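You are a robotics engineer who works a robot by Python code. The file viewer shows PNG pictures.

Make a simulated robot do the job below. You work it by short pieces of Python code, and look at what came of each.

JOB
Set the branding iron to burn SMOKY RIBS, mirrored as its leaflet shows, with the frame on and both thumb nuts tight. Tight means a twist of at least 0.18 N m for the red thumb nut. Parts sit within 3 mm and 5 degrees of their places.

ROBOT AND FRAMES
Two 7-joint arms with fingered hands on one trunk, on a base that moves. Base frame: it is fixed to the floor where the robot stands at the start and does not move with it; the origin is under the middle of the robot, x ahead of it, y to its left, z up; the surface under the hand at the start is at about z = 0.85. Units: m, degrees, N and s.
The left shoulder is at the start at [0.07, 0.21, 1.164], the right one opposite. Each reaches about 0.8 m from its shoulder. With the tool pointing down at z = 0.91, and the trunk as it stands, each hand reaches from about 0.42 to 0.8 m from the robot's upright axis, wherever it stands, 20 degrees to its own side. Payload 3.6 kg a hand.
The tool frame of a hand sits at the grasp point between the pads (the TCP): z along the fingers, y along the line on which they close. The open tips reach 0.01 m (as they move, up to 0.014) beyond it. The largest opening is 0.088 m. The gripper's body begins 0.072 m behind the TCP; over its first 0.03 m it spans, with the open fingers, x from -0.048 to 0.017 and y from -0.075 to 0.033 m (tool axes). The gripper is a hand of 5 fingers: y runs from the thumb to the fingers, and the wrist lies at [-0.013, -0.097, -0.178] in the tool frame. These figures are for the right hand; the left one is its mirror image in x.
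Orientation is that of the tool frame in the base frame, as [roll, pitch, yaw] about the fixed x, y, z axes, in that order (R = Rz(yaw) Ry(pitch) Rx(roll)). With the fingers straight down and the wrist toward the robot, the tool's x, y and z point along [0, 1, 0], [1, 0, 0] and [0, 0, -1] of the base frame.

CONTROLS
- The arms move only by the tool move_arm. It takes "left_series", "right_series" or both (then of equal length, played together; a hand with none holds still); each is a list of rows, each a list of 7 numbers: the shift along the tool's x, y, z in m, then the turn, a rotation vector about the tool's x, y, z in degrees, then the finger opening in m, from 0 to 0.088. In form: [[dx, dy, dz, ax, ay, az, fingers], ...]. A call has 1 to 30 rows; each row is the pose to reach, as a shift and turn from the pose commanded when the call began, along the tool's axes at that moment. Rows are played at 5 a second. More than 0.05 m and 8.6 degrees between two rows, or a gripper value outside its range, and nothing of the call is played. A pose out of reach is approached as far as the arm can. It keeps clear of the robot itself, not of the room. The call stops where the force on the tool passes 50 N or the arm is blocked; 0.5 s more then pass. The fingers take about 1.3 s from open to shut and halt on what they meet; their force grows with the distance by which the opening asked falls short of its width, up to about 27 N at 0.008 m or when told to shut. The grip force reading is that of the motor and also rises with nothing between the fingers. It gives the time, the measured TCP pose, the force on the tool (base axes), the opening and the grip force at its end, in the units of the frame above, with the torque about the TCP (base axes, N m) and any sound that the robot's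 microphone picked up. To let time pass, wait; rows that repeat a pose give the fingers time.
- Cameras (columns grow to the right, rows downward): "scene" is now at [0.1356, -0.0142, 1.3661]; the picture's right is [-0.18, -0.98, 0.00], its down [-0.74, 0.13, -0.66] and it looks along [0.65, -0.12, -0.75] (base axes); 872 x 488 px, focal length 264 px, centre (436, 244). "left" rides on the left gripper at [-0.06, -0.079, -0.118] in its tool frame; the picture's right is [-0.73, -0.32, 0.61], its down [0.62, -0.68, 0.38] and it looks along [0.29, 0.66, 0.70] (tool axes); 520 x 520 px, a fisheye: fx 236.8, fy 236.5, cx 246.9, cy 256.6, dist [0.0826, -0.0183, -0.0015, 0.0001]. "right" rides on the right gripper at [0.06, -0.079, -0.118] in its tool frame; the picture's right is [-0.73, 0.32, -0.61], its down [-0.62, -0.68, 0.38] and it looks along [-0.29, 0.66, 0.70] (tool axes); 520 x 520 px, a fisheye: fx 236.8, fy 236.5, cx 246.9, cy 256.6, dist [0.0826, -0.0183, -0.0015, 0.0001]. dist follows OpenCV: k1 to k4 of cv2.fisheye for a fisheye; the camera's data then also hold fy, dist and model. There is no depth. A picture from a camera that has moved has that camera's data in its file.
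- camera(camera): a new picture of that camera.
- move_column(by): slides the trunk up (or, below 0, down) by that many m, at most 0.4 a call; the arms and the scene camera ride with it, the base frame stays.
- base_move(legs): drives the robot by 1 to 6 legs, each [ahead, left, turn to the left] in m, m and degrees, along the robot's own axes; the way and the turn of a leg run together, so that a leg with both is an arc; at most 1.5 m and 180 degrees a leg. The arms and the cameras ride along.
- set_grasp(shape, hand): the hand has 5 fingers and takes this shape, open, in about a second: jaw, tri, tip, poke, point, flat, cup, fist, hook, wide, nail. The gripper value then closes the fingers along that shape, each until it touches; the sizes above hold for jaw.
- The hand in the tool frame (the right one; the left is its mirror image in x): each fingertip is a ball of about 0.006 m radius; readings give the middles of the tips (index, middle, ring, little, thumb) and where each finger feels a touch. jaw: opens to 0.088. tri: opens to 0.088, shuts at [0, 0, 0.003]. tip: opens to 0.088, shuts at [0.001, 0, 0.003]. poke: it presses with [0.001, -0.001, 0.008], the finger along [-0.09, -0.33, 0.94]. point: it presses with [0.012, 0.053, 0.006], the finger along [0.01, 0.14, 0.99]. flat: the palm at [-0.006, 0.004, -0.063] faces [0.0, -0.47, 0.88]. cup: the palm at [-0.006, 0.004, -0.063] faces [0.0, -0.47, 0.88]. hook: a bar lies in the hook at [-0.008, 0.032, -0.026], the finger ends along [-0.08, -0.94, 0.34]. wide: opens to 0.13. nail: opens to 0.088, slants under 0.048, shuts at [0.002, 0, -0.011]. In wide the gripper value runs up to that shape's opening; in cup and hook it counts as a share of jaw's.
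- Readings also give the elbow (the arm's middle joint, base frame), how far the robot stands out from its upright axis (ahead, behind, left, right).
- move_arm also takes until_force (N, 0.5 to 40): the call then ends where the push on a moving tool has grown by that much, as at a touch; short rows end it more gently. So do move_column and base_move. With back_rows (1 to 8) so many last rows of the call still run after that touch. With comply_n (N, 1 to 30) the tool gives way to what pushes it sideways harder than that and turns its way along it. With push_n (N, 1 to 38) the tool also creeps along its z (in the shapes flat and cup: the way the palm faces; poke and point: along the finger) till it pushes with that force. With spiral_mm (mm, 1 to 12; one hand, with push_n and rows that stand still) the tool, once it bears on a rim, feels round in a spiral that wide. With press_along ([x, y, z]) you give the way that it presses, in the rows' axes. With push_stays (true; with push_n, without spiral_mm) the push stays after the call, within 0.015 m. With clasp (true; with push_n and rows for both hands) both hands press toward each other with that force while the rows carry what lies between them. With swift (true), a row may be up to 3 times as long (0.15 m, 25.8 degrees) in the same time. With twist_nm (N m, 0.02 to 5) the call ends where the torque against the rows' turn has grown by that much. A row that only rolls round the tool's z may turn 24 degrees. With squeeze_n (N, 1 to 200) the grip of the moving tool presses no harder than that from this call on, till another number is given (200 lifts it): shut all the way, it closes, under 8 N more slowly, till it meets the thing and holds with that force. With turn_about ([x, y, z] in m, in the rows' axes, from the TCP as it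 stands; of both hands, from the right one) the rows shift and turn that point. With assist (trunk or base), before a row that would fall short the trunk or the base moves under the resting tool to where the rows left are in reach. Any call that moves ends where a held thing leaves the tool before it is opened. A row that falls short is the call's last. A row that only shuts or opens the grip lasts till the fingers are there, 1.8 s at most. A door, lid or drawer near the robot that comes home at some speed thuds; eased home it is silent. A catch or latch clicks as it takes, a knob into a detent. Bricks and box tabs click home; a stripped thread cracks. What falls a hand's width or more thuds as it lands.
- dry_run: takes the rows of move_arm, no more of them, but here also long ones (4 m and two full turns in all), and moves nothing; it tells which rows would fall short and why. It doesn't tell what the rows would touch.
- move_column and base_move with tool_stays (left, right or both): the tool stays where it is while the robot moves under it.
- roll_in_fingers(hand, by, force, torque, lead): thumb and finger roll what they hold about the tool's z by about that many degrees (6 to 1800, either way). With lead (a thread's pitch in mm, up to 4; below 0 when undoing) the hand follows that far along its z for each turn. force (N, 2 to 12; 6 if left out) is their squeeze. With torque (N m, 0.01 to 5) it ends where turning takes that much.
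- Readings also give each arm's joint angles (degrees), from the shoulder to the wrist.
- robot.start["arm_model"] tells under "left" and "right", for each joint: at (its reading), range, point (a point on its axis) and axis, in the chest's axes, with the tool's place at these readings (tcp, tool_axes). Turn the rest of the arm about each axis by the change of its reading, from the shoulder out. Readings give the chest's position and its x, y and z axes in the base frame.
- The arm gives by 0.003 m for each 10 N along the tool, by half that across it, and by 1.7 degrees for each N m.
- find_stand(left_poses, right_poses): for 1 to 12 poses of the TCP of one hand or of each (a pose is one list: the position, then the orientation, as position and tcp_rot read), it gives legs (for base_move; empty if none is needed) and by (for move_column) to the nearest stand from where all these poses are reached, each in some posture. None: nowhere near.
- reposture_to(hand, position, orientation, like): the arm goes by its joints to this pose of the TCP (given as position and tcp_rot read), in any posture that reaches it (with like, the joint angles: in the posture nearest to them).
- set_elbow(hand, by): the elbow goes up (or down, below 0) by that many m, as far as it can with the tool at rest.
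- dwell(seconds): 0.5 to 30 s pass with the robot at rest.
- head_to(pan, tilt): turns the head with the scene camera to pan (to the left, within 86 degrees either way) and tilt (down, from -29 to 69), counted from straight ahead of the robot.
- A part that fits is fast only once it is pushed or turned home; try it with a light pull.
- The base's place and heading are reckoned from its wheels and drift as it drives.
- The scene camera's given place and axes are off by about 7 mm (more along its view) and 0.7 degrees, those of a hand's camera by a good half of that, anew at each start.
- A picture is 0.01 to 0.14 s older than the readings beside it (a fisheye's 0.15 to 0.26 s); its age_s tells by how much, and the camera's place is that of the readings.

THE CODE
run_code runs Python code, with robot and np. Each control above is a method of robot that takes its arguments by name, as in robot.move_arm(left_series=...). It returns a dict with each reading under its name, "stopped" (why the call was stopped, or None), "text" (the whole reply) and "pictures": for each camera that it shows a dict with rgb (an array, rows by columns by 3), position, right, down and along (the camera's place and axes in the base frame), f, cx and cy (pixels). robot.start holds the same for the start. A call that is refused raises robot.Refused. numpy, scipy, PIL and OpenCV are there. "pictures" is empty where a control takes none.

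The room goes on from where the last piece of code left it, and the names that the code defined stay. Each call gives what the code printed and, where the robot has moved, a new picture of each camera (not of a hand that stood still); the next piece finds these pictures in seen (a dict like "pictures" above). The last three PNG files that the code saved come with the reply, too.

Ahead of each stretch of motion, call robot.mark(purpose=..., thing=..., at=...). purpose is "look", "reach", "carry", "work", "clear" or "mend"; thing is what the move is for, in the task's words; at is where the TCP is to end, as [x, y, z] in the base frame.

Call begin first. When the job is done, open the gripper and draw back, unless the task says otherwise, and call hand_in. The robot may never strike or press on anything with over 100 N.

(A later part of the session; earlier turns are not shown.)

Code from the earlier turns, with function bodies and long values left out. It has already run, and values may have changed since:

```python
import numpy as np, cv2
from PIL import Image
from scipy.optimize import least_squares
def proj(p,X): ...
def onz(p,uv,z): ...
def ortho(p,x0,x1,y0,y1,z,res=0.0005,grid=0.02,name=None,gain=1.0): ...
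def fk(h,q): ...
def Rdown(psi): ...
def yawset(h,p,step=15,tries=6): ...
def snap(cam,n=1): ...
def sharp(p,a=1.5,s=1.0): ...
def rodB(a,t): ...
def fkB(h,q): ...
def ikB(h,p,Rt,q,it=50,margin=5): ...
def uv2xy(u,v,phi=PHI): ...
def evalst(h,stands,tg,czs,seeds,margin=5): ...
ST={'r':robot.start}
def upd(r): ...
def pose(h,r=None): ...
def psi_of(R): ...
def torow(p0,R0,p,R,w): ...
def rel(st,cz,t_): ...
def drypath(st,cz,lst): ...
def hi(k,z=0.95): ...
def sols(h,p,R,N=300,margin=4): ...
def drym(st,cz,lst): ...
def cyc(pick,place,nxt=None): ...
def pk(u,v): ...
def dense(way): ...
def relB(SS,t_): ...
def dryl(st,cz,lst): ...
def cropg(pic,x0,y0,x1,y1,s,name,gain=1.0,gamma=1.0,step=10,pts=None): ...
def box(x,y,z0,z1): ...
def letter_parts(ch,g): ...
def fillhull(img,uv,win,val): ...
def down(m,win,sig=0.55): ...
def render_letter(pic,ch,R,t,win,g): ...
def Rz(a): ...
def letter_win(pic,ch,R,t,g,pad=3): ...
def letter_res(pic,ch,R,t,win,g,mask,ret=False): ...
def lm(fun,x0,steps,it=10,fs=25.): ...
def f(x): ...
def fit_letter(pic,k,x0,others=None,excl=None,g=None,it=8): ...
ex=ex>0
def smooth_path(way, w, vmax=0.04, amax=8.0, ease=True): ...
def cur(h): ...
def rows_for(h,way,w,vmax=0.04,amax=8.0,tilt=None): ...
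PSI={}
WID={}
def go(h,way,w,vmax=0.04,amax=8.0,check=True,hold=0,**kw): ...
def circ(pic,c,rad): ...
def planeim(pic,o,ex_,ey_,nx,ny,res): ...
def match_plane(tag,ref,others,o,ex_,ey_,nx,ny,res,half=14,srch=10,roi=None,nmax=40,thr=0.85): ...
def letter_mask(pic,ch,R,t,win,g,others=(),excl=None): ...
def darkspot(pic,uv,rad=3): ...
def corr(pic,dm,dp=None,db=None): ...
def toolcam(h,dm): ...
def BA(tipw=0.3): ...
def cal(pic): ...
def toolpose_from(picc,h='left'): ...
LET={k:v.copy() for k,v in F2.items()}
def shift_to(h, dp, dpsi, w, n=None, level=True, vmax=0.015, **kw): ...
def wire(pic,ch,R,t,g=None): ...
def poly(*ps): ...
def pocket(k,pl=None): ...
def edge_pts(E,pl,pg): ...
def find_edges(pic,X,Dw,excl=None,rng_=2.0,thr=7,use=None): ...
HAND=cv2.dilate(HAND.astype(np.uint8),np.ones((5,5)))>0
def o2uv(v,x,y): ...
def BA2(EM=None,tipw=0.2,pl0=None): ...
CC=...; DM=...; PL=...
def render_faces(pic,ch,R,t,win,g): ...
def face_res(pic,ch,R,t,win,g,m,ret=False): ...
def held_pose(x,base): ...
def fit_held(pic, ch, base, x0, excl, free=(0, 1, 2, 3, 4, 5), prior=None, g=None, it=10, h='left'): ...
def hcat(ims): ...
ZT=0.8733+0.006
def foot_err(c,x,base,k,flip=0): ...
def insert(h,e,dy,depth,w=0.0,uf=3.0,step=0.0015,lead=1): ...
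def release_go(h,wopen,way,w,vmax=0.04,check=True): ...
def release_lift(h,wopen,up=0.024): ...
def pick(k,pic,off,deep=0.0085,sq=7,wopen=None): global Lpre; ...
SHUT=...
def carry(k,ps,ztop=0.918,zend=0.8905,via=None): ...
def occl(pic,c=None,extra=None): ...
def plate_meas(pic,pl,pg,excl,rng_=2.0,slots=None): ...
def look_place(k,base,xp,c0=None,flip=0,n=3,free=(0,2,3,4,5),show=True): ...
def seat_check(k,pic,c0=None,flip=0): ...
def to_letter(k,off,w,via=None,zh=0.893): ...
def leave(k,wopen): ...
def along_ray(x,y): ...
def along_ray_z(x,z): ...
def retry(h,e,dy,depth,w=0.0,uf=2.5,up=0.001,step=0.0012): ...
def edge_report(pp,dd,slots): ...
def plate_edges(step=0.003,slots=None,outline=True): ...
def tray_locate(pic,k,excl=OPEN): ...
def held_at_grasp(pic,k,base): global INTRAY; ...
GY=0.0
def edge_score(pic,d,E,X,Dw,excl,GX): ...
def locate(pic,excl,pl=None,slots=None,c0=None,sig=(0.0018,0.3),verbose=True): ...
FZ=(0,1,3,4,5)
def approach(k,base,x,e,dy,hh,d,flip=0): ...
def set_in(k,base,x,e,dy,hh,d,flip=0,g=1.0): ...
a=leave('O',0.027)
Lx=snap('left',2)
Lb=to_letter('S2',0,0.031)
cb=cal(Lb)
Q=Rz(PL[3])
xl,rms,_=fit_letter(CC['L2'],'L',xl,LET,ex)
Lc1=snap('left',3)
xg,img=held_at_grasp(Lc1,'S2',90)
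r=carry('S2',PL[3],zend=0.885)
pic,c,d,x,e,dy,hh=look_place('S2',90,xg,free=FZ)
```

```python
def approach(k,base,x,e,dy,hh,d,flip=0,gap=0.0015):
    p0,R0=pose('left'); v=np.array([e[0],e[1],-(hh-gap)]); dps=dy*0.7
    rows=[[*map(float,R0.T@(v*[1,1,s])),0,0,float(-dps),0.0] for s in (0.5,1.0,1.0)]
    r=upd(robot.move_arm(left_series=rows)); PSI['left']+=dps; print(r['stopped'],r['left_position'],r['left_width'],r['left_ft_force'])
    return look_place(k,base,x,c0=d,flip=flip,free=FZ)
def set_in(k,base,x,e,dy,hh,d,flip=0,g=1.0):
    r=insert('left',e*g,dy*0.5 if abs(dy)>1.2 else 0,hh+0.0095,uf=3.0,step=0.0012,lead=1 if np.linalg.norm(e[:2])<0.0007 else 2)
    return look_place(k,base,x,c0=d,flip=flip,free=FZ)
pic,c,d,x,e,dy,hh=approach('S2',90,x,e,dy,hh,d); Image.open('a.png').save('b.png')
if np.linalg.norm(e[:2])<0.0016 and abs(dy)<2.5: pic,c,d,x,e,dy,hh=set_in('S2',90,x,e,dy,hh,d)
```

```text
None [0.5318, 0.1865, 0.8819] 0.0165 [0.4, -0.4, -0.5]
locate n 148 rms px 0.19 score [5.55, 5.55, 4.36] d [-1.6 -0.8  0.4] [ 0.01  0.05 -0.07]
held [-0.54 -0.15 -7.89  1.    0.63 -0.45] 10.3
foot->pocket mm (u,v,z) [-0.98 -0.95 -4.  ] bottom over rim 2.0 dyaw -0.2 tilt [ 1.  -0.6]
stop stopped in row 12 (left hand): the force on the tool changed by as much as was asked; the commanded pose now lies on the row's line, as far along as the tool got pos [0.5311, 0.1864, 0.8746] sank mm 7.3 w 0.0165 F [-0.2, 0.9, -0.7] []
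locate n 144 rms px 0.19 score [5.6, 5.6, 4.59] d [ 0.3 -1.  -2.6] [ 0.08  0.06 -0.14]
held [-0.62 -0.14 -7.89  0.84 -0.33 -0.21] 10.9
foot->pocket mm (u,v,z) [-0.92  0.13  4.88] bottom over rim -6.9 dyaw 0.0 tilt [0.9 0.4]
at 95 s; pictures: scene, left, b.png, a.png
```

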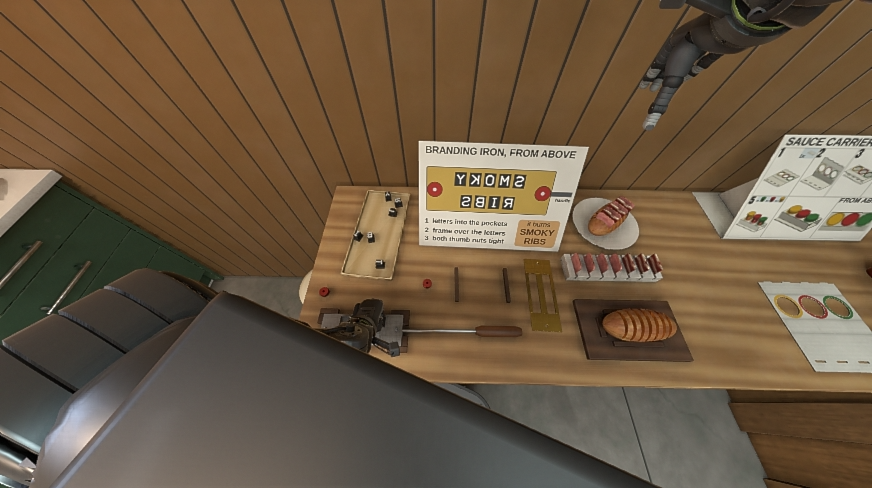

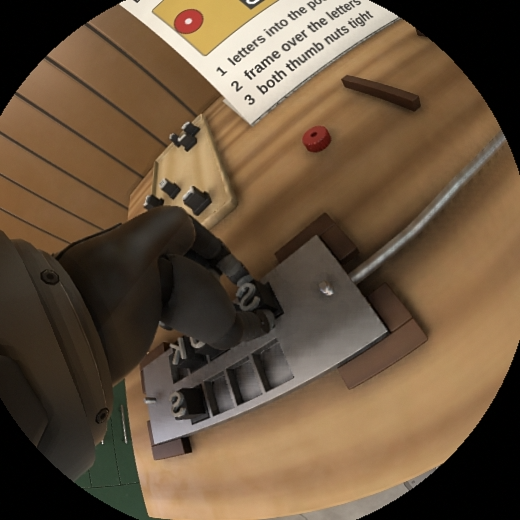

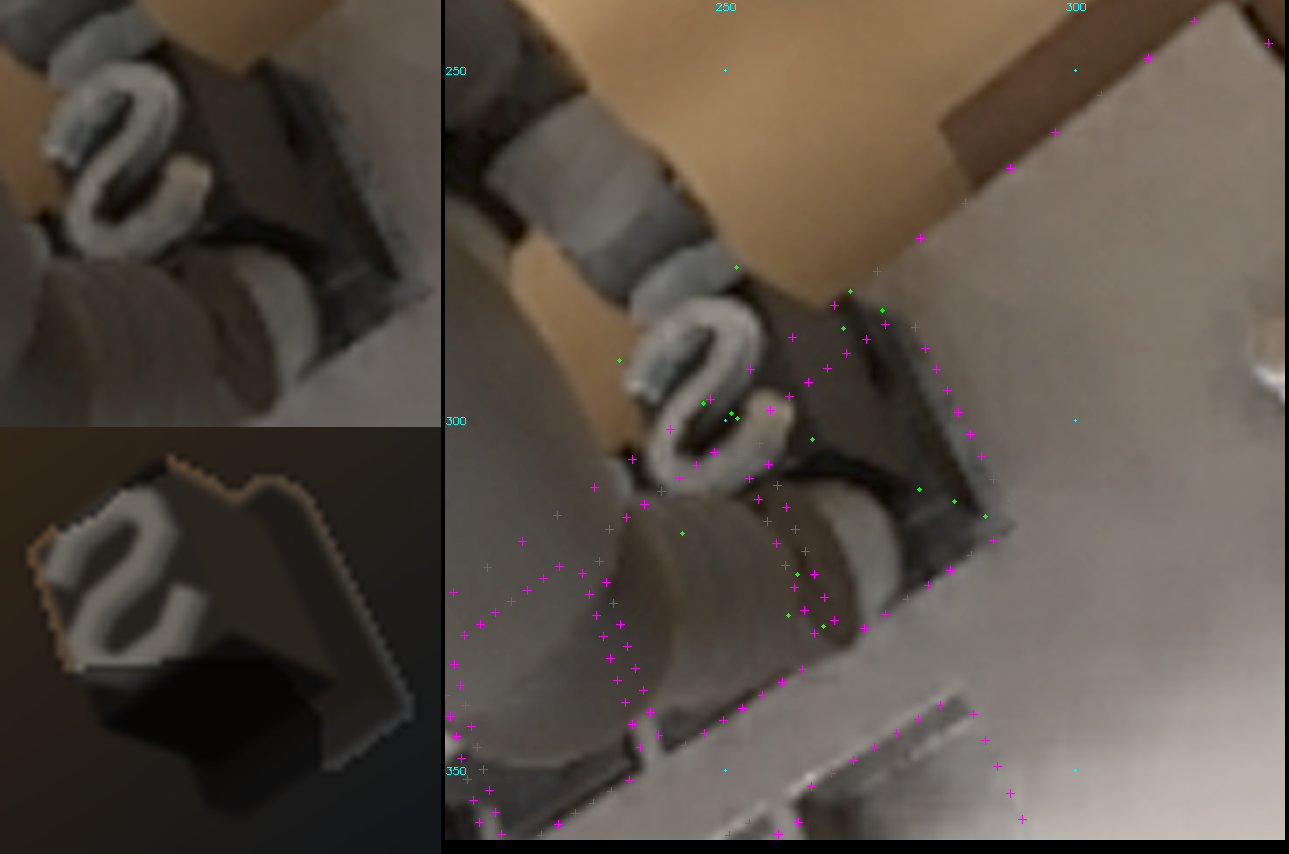

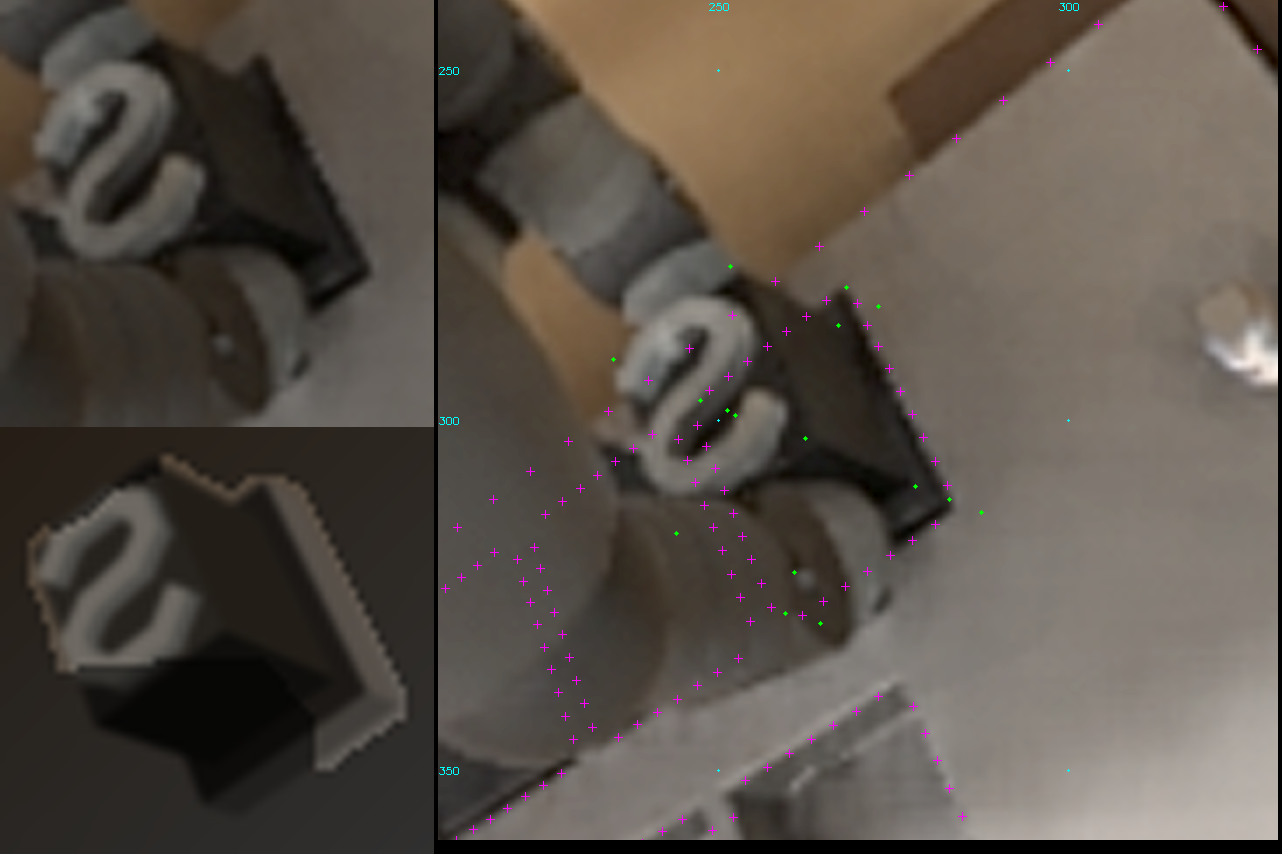

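```python
a=leave('S2',0.027); Image.fromarray(a).save('b.png')
def dry(lst,h='left',w=0.03):
    p0,R0=pose(h); rows=[torow(p0,R0,np.array(t_[:3]),t_[4] if len(t_)>4 else Rdown(t_[3]),w) for t_ in lst]
    return robot.dry_run(**{h+'_series':rows})['text'].split('\n')[0]
y=LET['Y']; pY=pocket('Y'); ps=y[3]-180
print(dry([(*y[:2],0.91,ps),(*y[:2],0.87,ps),(*y[:2],0.915,ps),(*((y[:2]+pY[:2])/2),0.918,-99),(*pY[:2],0.915,-188),(*pY[:2],0.872,-194.3),(*pY[:2],0.915,-190),(0.68,0.22,0.918,-100),(0.85,0.12,0.918,-10)]))
print(ST['r']['left_joint angles'])
```

```text
stop None [0.5304, 0.1865, 0.8982] 0.028
locate n 153 rms px 0.15 score [5.6, 5.6] d [-0.3 -0.8 -0.9] [ 0.18  0.03 -0.07]
every row is in reach
[-21.9, 55.2, -49.7, 130.2, -26.1, -73.8, 96.6]
at 97 s; pictures: scene, left, b.png
```

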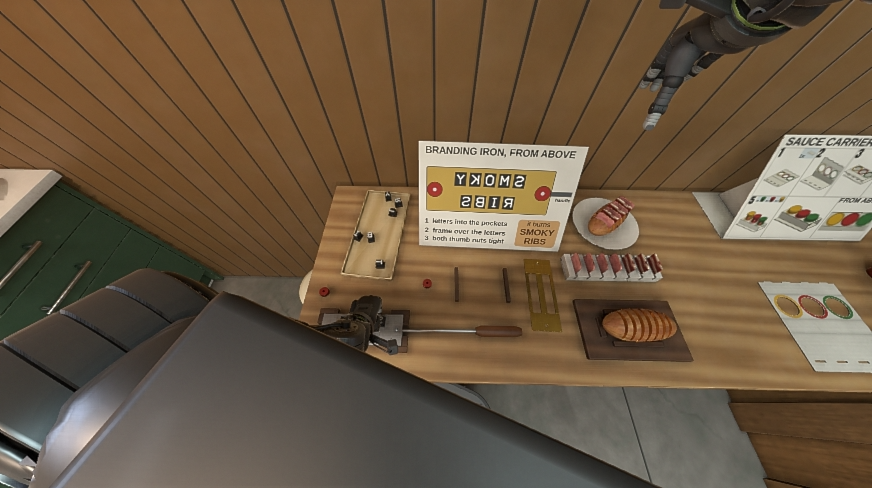

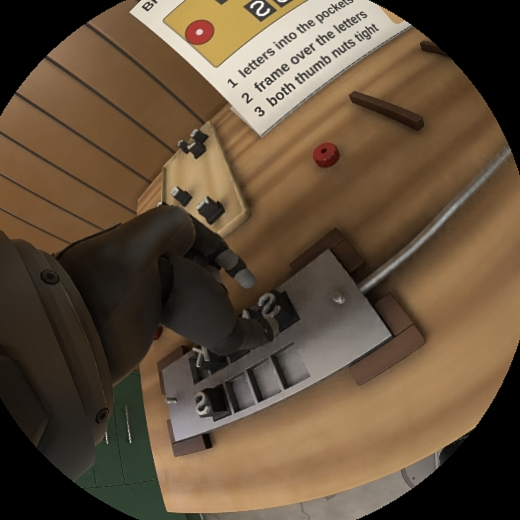

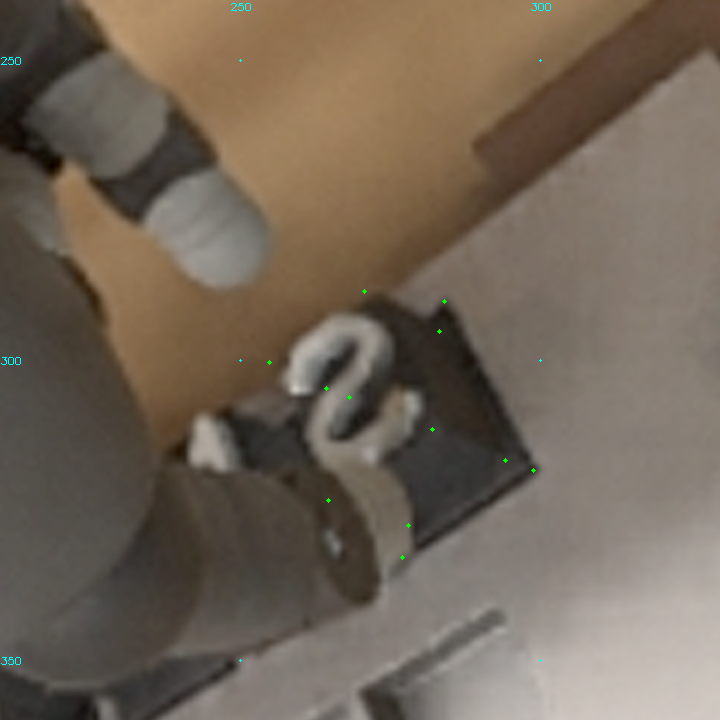

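```python
y=LET['Y']; ps=y[3]-180; c_=cur('left'); uh=Rz(PL[3])[:2,0]; vh=Rz(PL[3])[:2,1]
robot.mark(purpose='reach',thing='letter Y',at=[float(y[0]),float(y[1]),0.871])
r=go('left',[[*(c_[:2]+0.012*uh+0.002*vh),0.912,c_[3]],[*(y[:2]-0.09*uh+0.006*vh),0.912,ps-5],[*(y[:2]-0.022*uh+0.002*vh),0.906,ps-1],[*(y[:2]-0.009*uh),0.896,ps]],0.028,hold=1); print(r['left_joint angles'],r['chest position'])
Lb=snap('left',3)
cropg(Lb,100,150,340,360,4,'a.png',gain=1.3,gamma=0.7,step=50)
Ss=snap('scene',2); cropg(Ss,320,130,460,240,8,'b.png',step=50);
```

```text
left rows 13 stop None pos [0.9342 0.11   0.8974] rot [179.8, -0.2, 86.1] err mm [-0.9 -1.4  1.4] w 0.0297 grip 0.1 F [-0.2, 0.4, -0.8]
[36.0, 35.7, -42.3, 55.3, 19.8, -47.4, 54.4] [0.2074, 0.1327, 1.3725]
at 101 s; pictures: scene, left, a.png, b.png
```

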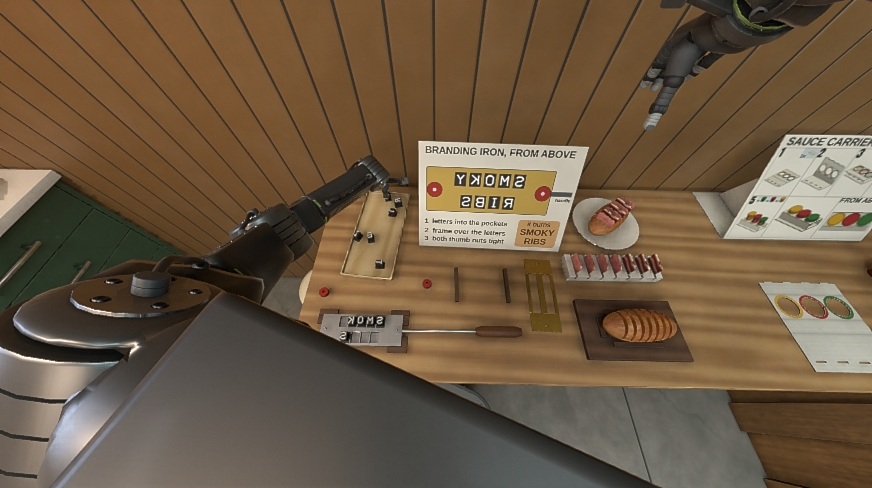

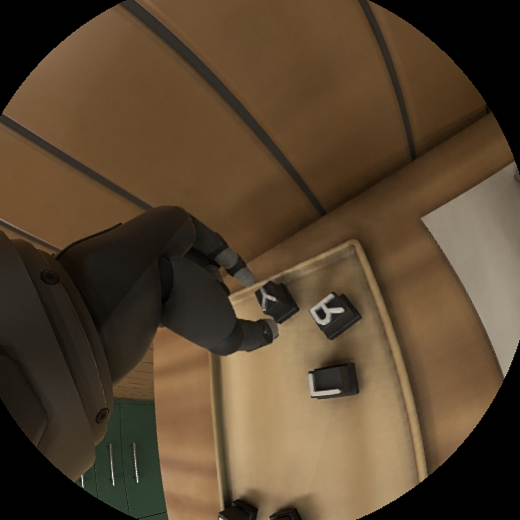

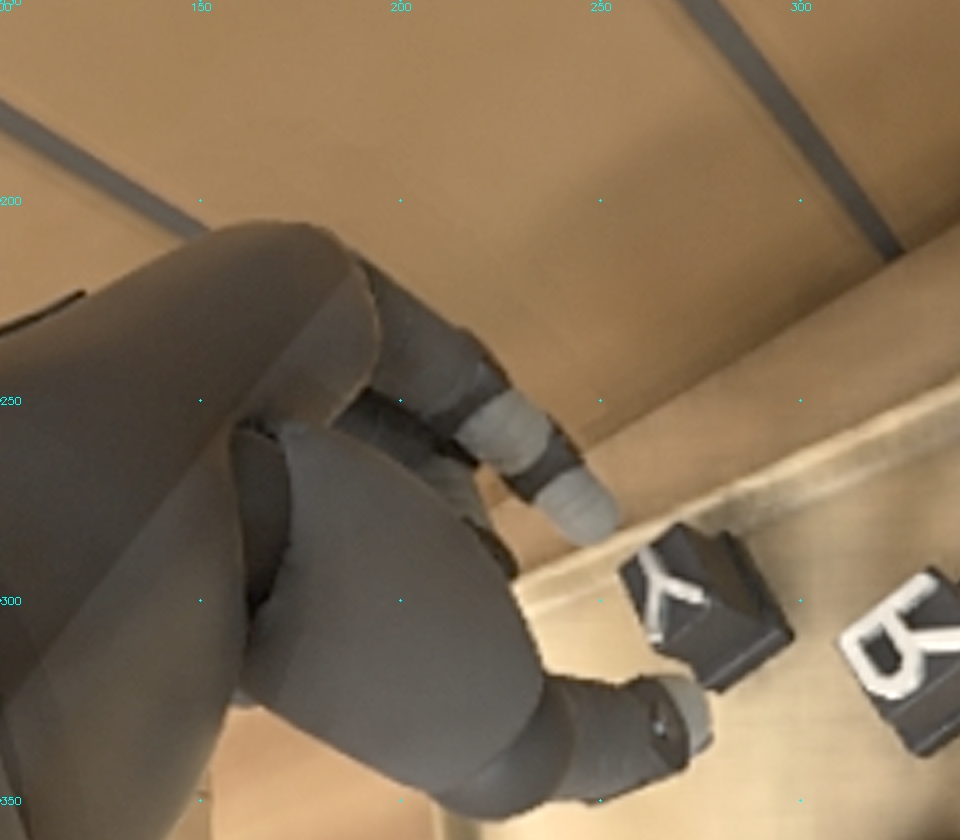

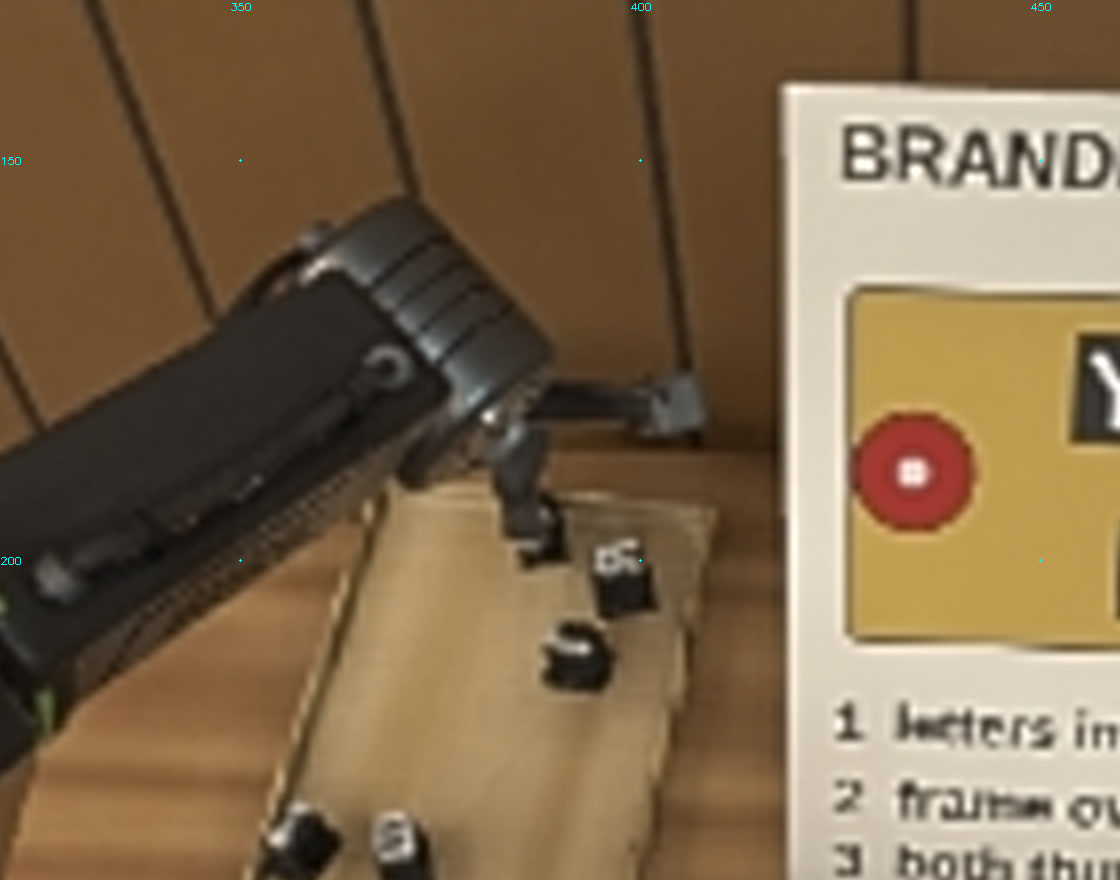

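```python
def pick(k,pic,off,deep=0.0085,sq=10,prof=(0.3,0.75,1.0),**kw):
    c,x=tray_locate(pic,k); pt,Rt=toolpose_from(c); ps=(x[3]+LET[k][3])/2+off; ps+=360*np.round((psi_of(Rt)-ps)/360)
    tgt=np.array([x[0],x[1],ZT-deep])-Rdown(ps)@np.array([-0.0002,GY,0]); dp=tgt-pt; dpsi=ps-psi_of(Rt); print(k,x,'shift',(dp*1000).round(1),round(dpsi,1))
    p0,R0=pose('left'); w=WID['left']
    rows=[[*map(float,R0.T@(dp*[1,1,s])),0,0,float(-dpsi),w] for s in prof]; rows+=[rows[-1]]
    r=upd(robot.move_arm(left_series=rows,**kw)); PSI['left']+=dpsi; print(r['stopped'],r['left_position'],r['left_ft_force'],r['left_touch'] if 'left_touch' in r else '')
    assert r['stopped'] is None
    global Lpre; Lpre=snap('left',1)
    r=upd(robot.move_arm(left_series=[[0,0,0,0,0,0,0.0]],squeeze_n=sq)); WID['left']=0.0
    print('w',r['left_width'],'grip',r['left_finger_force'],'touch',r['left_touch'],'F',r['left_ft_force']); return r
r=pick('Y',Lb,-180,deep=0.008,prof=(0.1,0.5,0.85,1.0),until_force=5)
Lc1=snap('left',3); xg,img=held_at_grasp(Lc1,'Y',-90)
Image.fromarray(hcat([cropg(q,225,265,300,340,6,None,gain=1.3,gamma=0.7) for q in (Lpre,Lc1)])).save('b.png')
y=LET['Y']; pY=pocket('Y')
print(dry([(*y[:2],0.915,-4),(*(y[:2]-0.06*uh),0.918,-8),(*((y[:2]+pY[:2])/2),0.918,-80),(*pY[:2],0.915,-188),(*pY[:2],0.872,-194.3)],w=0))
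```

```text
tray d [ 1.9  0.2 -0.4] [ 0.   -0.02 -0.07] [('L', [-2.1, -0.0, -0.7], 14.0), ('Y', [-1.8, 0.1, 0.9], 14.1), ('R', [-1.8, -0.4, 0.7], 13.8)]
Y [  0.9439   0.1093   0.8793 177.0027] shift [  7.9  -2.  -24.4] 0.6
None [0.9424, 0.1097, 0.8726] [1.1, 0.4, 3.0] [[-0.0027, 0.0215, 0.0097], None, None, None, None]
w 0.0165 grip 9.8 touch [[0.0003, 0.0119, 0.0032], None, None, None, [-0.0003, -0.0081, 0.0019]] F [1.1, 0.0, 3.2]
tray d [ 0.1 -0.6  5.8] [-0.01 -0.01 -0.06] [('L', [-0.6, -1.9, -0.9], 29.4), ('R', [-3.1, 0.0, -0.2], 14.6)]
at grasp [-1.63  2.08 -1.1  -2.79  1.93  3.21] 25.2
left hand would fall short: row 4, 5 (row 4: the arm would meet the robot's body; short by 0.109 m and 129.0 degrees; another posture of the arm reaches the last pose; with assist the robot looks for a place from which the rows are in reach)
at 105 s; pictures: scene, left, b.png
```

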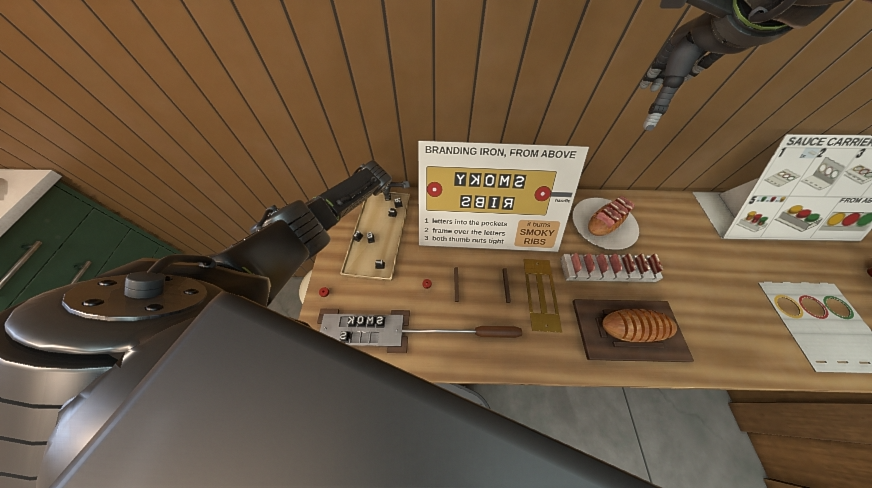

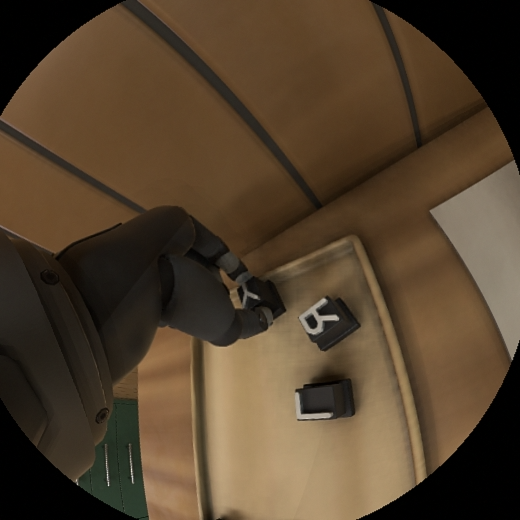

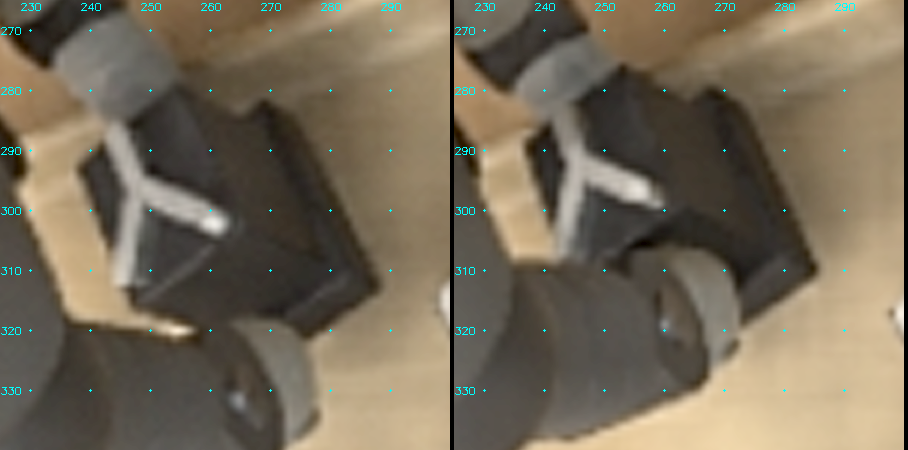

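```python
def carry_rows(k,ps,ztop=0.918,zend=0.886,via=None,off=(0,0)):
    pk_=pocket(k)+[*off,0]; c=cur('left'); c[3]=PSI['left']
    p0,R0=pose('left'); lift=[0.003,0.010,0.022]
    pre=[[*map(float,R0.T@np.array([0,0,z])),0,0,0,0.0] for z in lift]
    d=pk_[:2]-c[:2]; d/=np.linalg.norm(d); sg=np.sign(ps-c[3])*min(6,abs(ps-c[3])/5)
    way=[[c[0],c[1],c[2]+0.022,c[3]],[*(c[:2]+0.012*d),ztop,c[3]+sg]]+(via or [])+[[*(pk_[:2]-0.012*d),ztop-0.002,ps-sg],[pk_[0],pk_[1],zend,ps]]
    D,Wd=smooth_path(way,[0]*len(way),0.033,8.4)
    return pre+[torow(p0,R0,d_[:3],Rdown(d_[3]),0.0) for d_ in D]
y=LET['Y']; pY=pocket('Y'); mid=(y[:2]+pY[:2])/2
opts={'straight':None,'early':[[*mid,0.918,-120]],'left':[[*(mid+0.05*vh),0.918,-105]],'right':[[*(mid-0.04*vh),0.918,-110]],'late':[[*mid,0.918,-85]]}
for nm,v in opts.items():
    rows=carry_rows('Y',-194.3,via=v); print(nm,len(rows),robot.dry_run(left_series=rows[:30])['text'].split('\n')[0][:200])
print(ST['r']['left_joint angles'])
c_=cal(Lc1)
for j in ('R','L'): print(j,fit_letter(c_,j,LET[j],{q:LET[q] for q in 'RL'},HAND)[:2])
```

```text
straight 28 left hand would fall short: row 26, 27, 28 (row 26: joint 5 at its end (1 is at the shoulder); short by 0.014 m and 267.0 degrees; another posture of the arm reaches the last pose; with assist the rob
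early 28 left hand would fall short: row 26, 27, 28 (row 26: joint 5 at its end (1 is at the shoulder); short by 0.018 m and 266.0 degrees; another posture of the arm reaches the last pose; with assist the rob
left 28 left hand would fall short: row 26, 27, 28 (row 26: joint 5 at its end (1 is at the shoulder); short by 0.014 m and 269.0 degrees; another posture of the arm reaches the last pose; with assist the rob
right 28 left hand would fall short: row 26, 27, 28 (row 26: the arm would meet the robot's body; short by 0.007 m and 126.0 degrees; another posture of the arm reaches the last pose; with assist the robot loo
late 28 left hand would fall short: row 26, 27, 28 (row 26: joint 5 at its end (1 is at the shoulder); short by 0.013 m and 268.0 degrees; another posture of the arm reaches the last pose; with assist the rob
[38.8, 30.8, -42.7, 43.2, 19.1, -40.8, 52.3]
R (array([ 0.9032,  0.0797,  0.8793, 88.1884]), np.float64(13.008089694740386))
L (array([   0.8703,    0.0998,    0.8793, -115.8783]), np.float64(20.319391984298818))
at 105 s; pictures: scene
```

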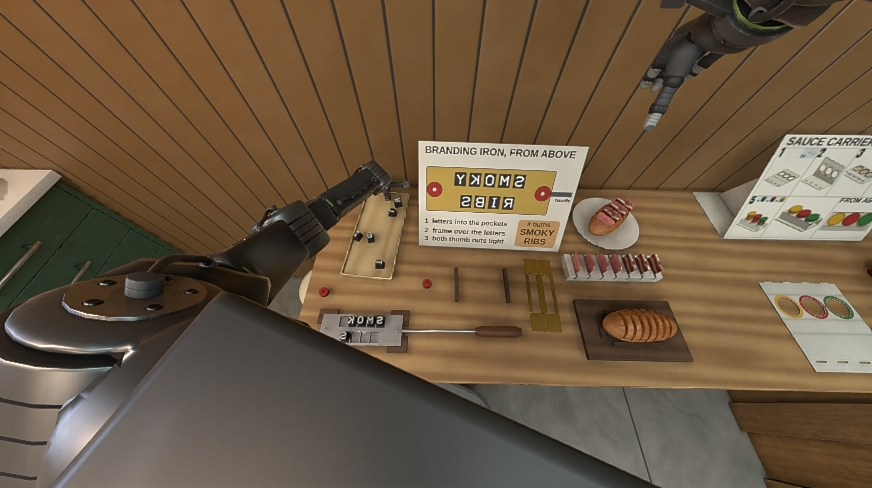

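```python
def unwrap_rows(rows):
    prev=np.zeros(3)
    for r_ in rows:
        v=np.array(r_[3:6]); n=np.linalg.norm(v)
        if n>90:
            alt=v*(n-360)/n
            if np.linalg.norm(alt-prev)<np.linalg.norm(v-prev): v=alt
        r_[3:6]=map(float,v); prev=v
    return rows
_rf=rows_for
def rows_for(h,way,w,vmax=0.04,amax=8.0,tilt=None):
    rows,D,Wd=_rf(h,way,w,vmax,amax); return unwrap_rows(rows),D,Wd
for nm,v in opts.items():
    rows=unwrap_rows(carry_rows('Y',-194.3,via=v)); print(nm,len(rows),robot.dry_run(left_series=rows[:30])['text'].split('\n')[0][:200])
tl=[]
for j in ('R','L'):
    for o in ((-0.002,0),(-0.003,-0.002)):
        xx_,rms,im=fit_letter(c_,j,LET[j]+[*o,0,0],{q:LET[q] for q in 'RL'},HAND); print(j,xx_,rms); tl.append(im)
Image.fromarray(np.hstack(tl)).save('a.png')
a=ortho(cal(Lb),0.84,0.98,0.02,0.2,0.858,0.0003,0.02); b=ortho(c_,0.84,0.98,0.02,0.2,0.858,0.0003,0.02); Image.fromarray(hcat([a,b])).save('b.png')
```

```text
straight 28 every row is in reach
early 28 every row is in reach
left 28 every row is in reach
right 28 every row is in reach
late 28 every row is in reach
R [ 0.9033  0.0797  0.8793 88.195 ] 13.593235215427756
R [ 0.9033  0.0797  0.8793 88.1789] 13.558263341384036
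L [   0.8689    0.1036    0.8793 -113.5755] 16.19665646323523
L [   0.8689    0.1036    0.8793 -113.5444] 16.199554004613894
at 105 s; pictures: scene, a.png, b.png
```

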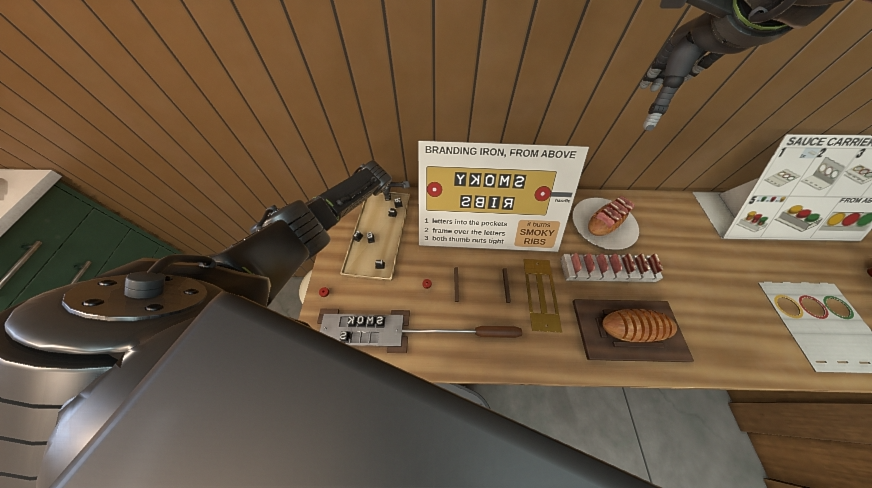

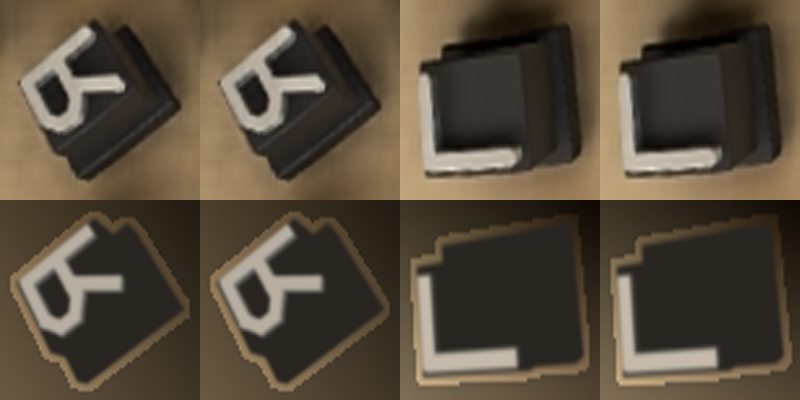

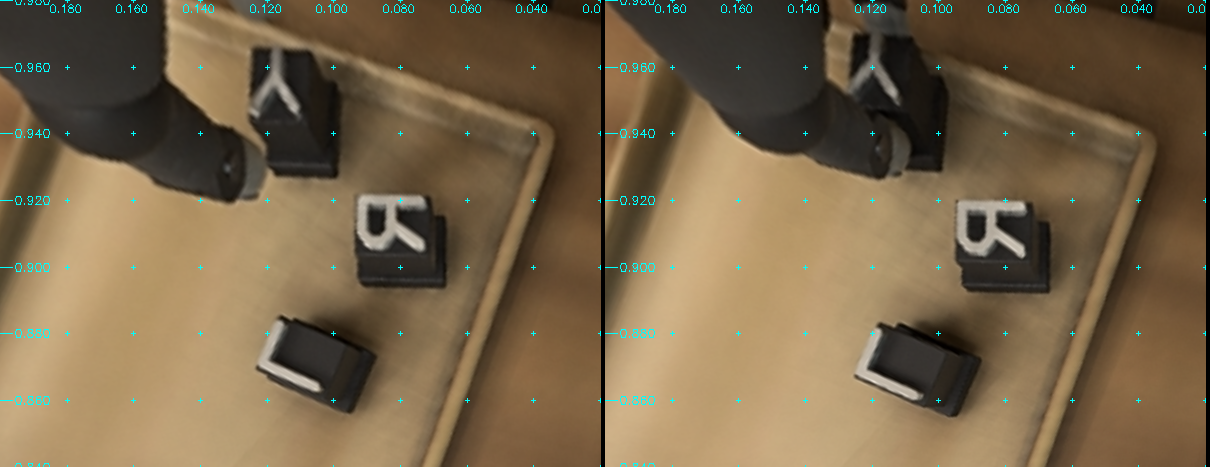

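```python
obs=[(j,proj(c_,fit_letter(c_,j,LET[j]+[-0.003,0,0,0],{q:LET[q] for q in 'RL'},HAND)[0][:3]-[0,0,0.006])) for j in 'RL']
f=lambda a: np.r_[np.concatenate([(proj(corr(Lc1,DM,a),LET[j][:3]-[0,0,0.006])-uv)/0.5 for j,uv in obs]),a[:2]/0.003,a[2]/0.001,a[3:]/np.radians([0.12,0.12,0.25])]
s=least_squares(f,np.zeros(6),x_scale=0.001); pt,Rt=toolpose_from(corr(Lc1,DM,s.x)); print(s.x[:3],pt[2]-ZT)
xg,rms,im=fit_held(Lc1,'Y',-90,[-0.001,0.001,pt[2]-ZT,0,0,0],SHUT,free=FZ); print(xg*[1e3,1e3,1e3,1,1,1],rms)
def carry(k,ps,**kw):
    pk_=pocket(k); robot.mark(purpose='carry',thing='letter '+k[0],at=[float(pk_[0]),float(pk_[1]),0.873])
    rows=unwrap_rows(carry_rows(k,ps,**kw))
    if len(rows)<30: rows+=[rows[-1]]
    t=robot.dry_run(left_series=rows)['text'].split('\n')[0]
    if 'every row is in reach' not in t: raise RuntimeError(t)
    r=upd(robot.move_arm(left_series=rows)); PSI['left']=ps
    print(len(rows),r['stopped'],r['left_position'],r['left_tcp_rot'],'w',r['left_width'],'touch',r['left_touch'],'q',r['left_joint angles']); return r
r=carry('Y',PL[3]-180,zend=0.889)
pic,c,d,x,e,dy,hh=look_place('Y',-90,xg*[1,0,1,1,1,1],free=FZ)
Image.fromarray(hcat([cropg(q,225,265,300,340,6,None,gain=1.3,gamma=0.7) for q in (Lc1,pic)])).save('b.png')
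```

```text
[0.0034 0.0001 0.0001] -0.006876295746306216
[-0.9062  3.0493 -6.8763  1.5154 -0.2503  1.7797] 10.578167403127857
29 None [0.55, 0.2764, 0.8893] [179.9, 0.1, -104.3] w 0.0159 touch [[0.0006, 0.0118, 0.0032], None, None, None, [0.0, -0.0084, 0.0011]] q [17.0, 69.9, -66.8, 108.1, 84.6, -74.4, -128.0]
locate n 43 rms px 0.25 score [5.64, 5.64] d [0.2 0.  0. ] [-0.02 -0.02 -0.4 ]
held [-1.11  2.9  -6.88  2.17  0.89 -0.25] 19.0
foot->pocket mm (u,v,z) [  3.69   1.16 -11.61] bottom over rim 9.6 dyaw -0.0 tilt [-2.   0.9]
at 111 s; pictures: scene, left, a.png, b.png
```

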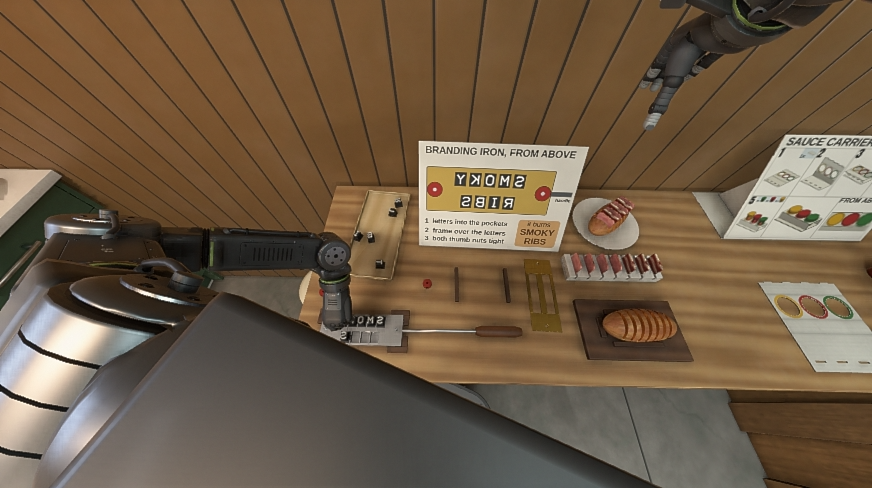

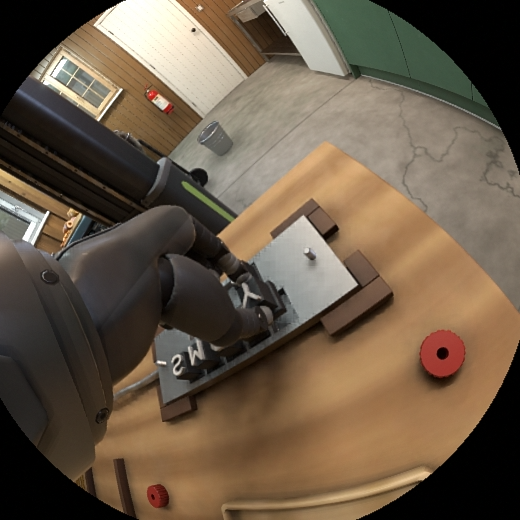

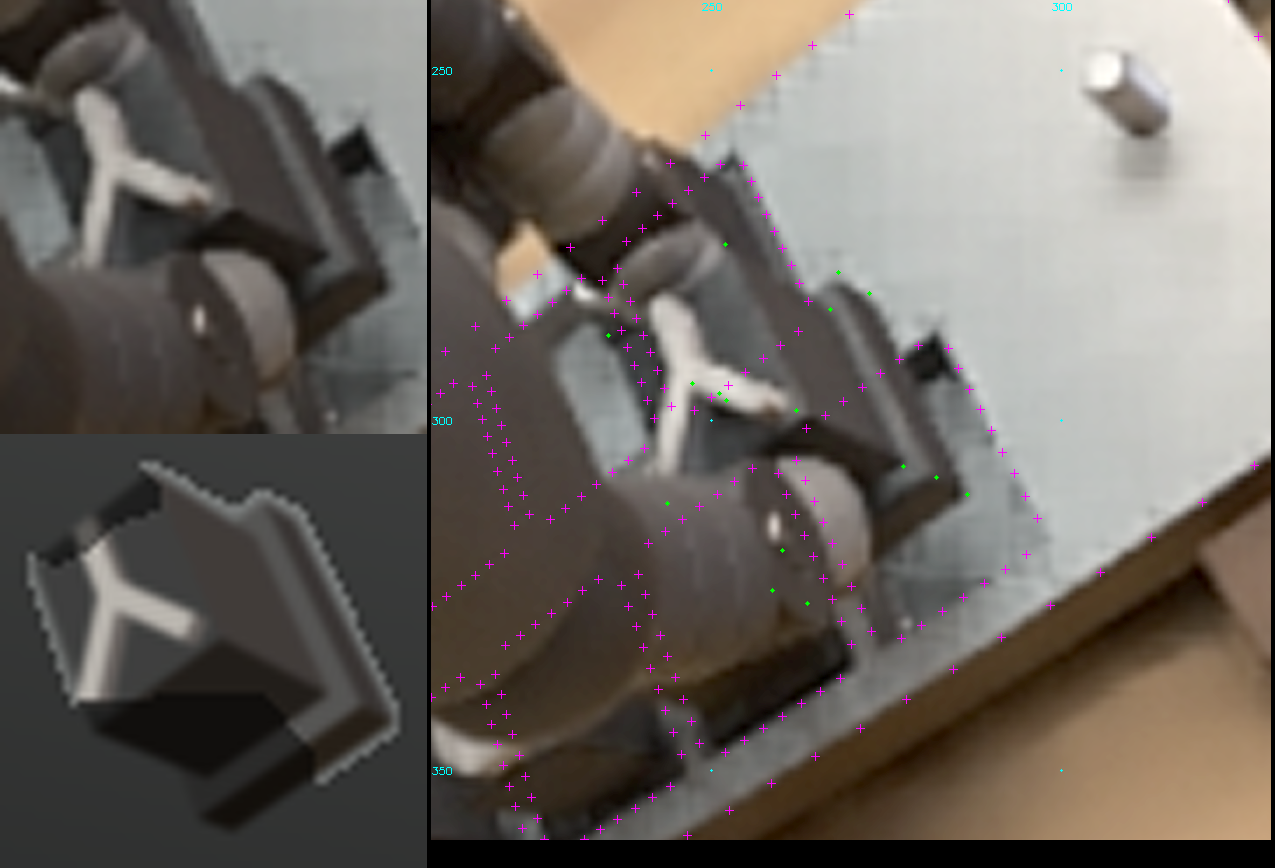

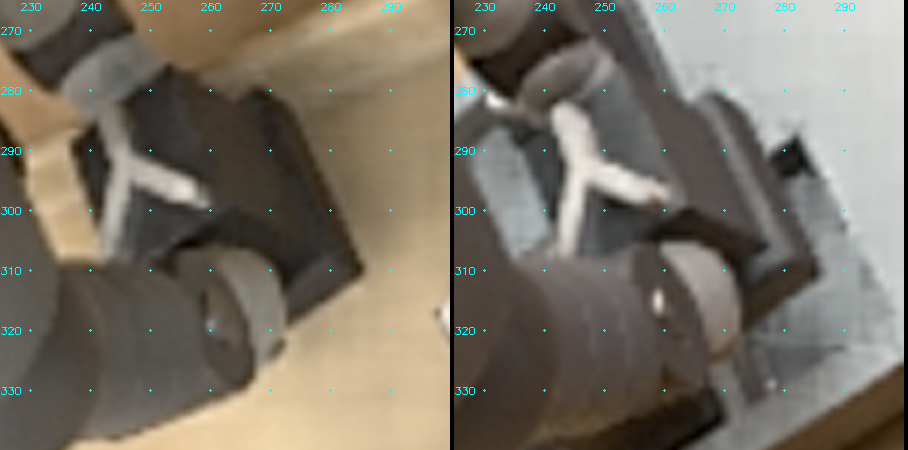

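```python
def plate_meas(pic,pl,pg,excl,rng_=2.0,slots=None):
    E=plate_edges(slots=slots); X=edge_pts(E,pl,pg); Q=Rz(pl[3]); Dw=np.c_[E['D'],np.zeros(len(X))]@Q.T; Nw=np.c_[E['N'],np.zeros(len(X))]@Q.T
    v=pic['position']-X; face=np.sum(v*Nw,1)/np.linalg.norm(v,axis=1)
    use=np.where(E['kind']==1,(face>0.25)|(face<0),(face>np.where(E['N'][:,0]==1,0.2,0.45))|(face<0))
    q=dict(pic); q['rgb']=255*(pic['rgb']/255.)**0.75
    ok,uv,n=find_edges(q,X,Dw,excl,rng_,thr=4.5,use=use)
    return {k:E[k][ok] for k in E},uv[ok],n[ok]
pic,c,d,x,e,dy,hh=look_place('Y',-90,x,c0=d,free=FZ,show=False)
pic,c,d,x,e,dy,hh=approach('Y',-90,x,e,dy,hh,d); Image.open('a.png').save('b.png')
if np.linalg.norm(e[:2])<0.0016 and abs(dy)<2.5: pic,c,d,x,e,dy,hh=set_in('Y',-90,x,e,dy,hh,d)
```

```text
locate n 109 rms px 0.15 score [5.81, 5.81, 5.81] d [0.5 0.3 0.3] [ 0.02 -0.   -0.14]
held [-1.11  2.9  -6.88  2.29  0.82 -0.3 ] 19.5
foot->pocket mm (u,v,z) [  3.25   1.07 -11.85] bottom over rim 9.9 dyaw -0.3 tilt [-2.1  0.7]
None [0.5534, 0.2775, 0.8821] 0.0159 [1.1, -0.4, 1.1]
locate n 87 rms px 0.09 score [5.91, 5.91, 5.91] d [-0.6  0.7 -1.9] [-0.01 -0.   -0.14]
held [-0.94  2.75 -6.88  3.3  -0.61 -0.34] 16.4
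foot->pocket mm (u,v,z) [ 0.32 -1.21 -3.24] bottom over rim 1.2 dyaw 0.1 tilt [-3.  -0.6]
stop stopped in row 10 (left hand): the force on the tool changed by as much as was asked; the commanded pose now lies on the row's line, as far along as the tool got pos [0.5529, 0.2758, 0.8749] sank mm 7.2 w 0.0151 F [0.5, -1.3, 0.5] []
locate n 81 rms px 0.1 score [5.89, 5.81, 5.89] d [-0.1  0.1 -0.8] [-0.02 -0.   -0.15]
held [-1.25  1.71 -6.88  1.48 -0.97 -0.83] 16.4
foot->pocket mm (u,v,z) [-0.41 -1.06  4.39] bottom over rim -6.4 dyaw -0.3 tilt [-1.3 -1. ]
at 115 s; pictures: scene, left, b.png, a.png
```

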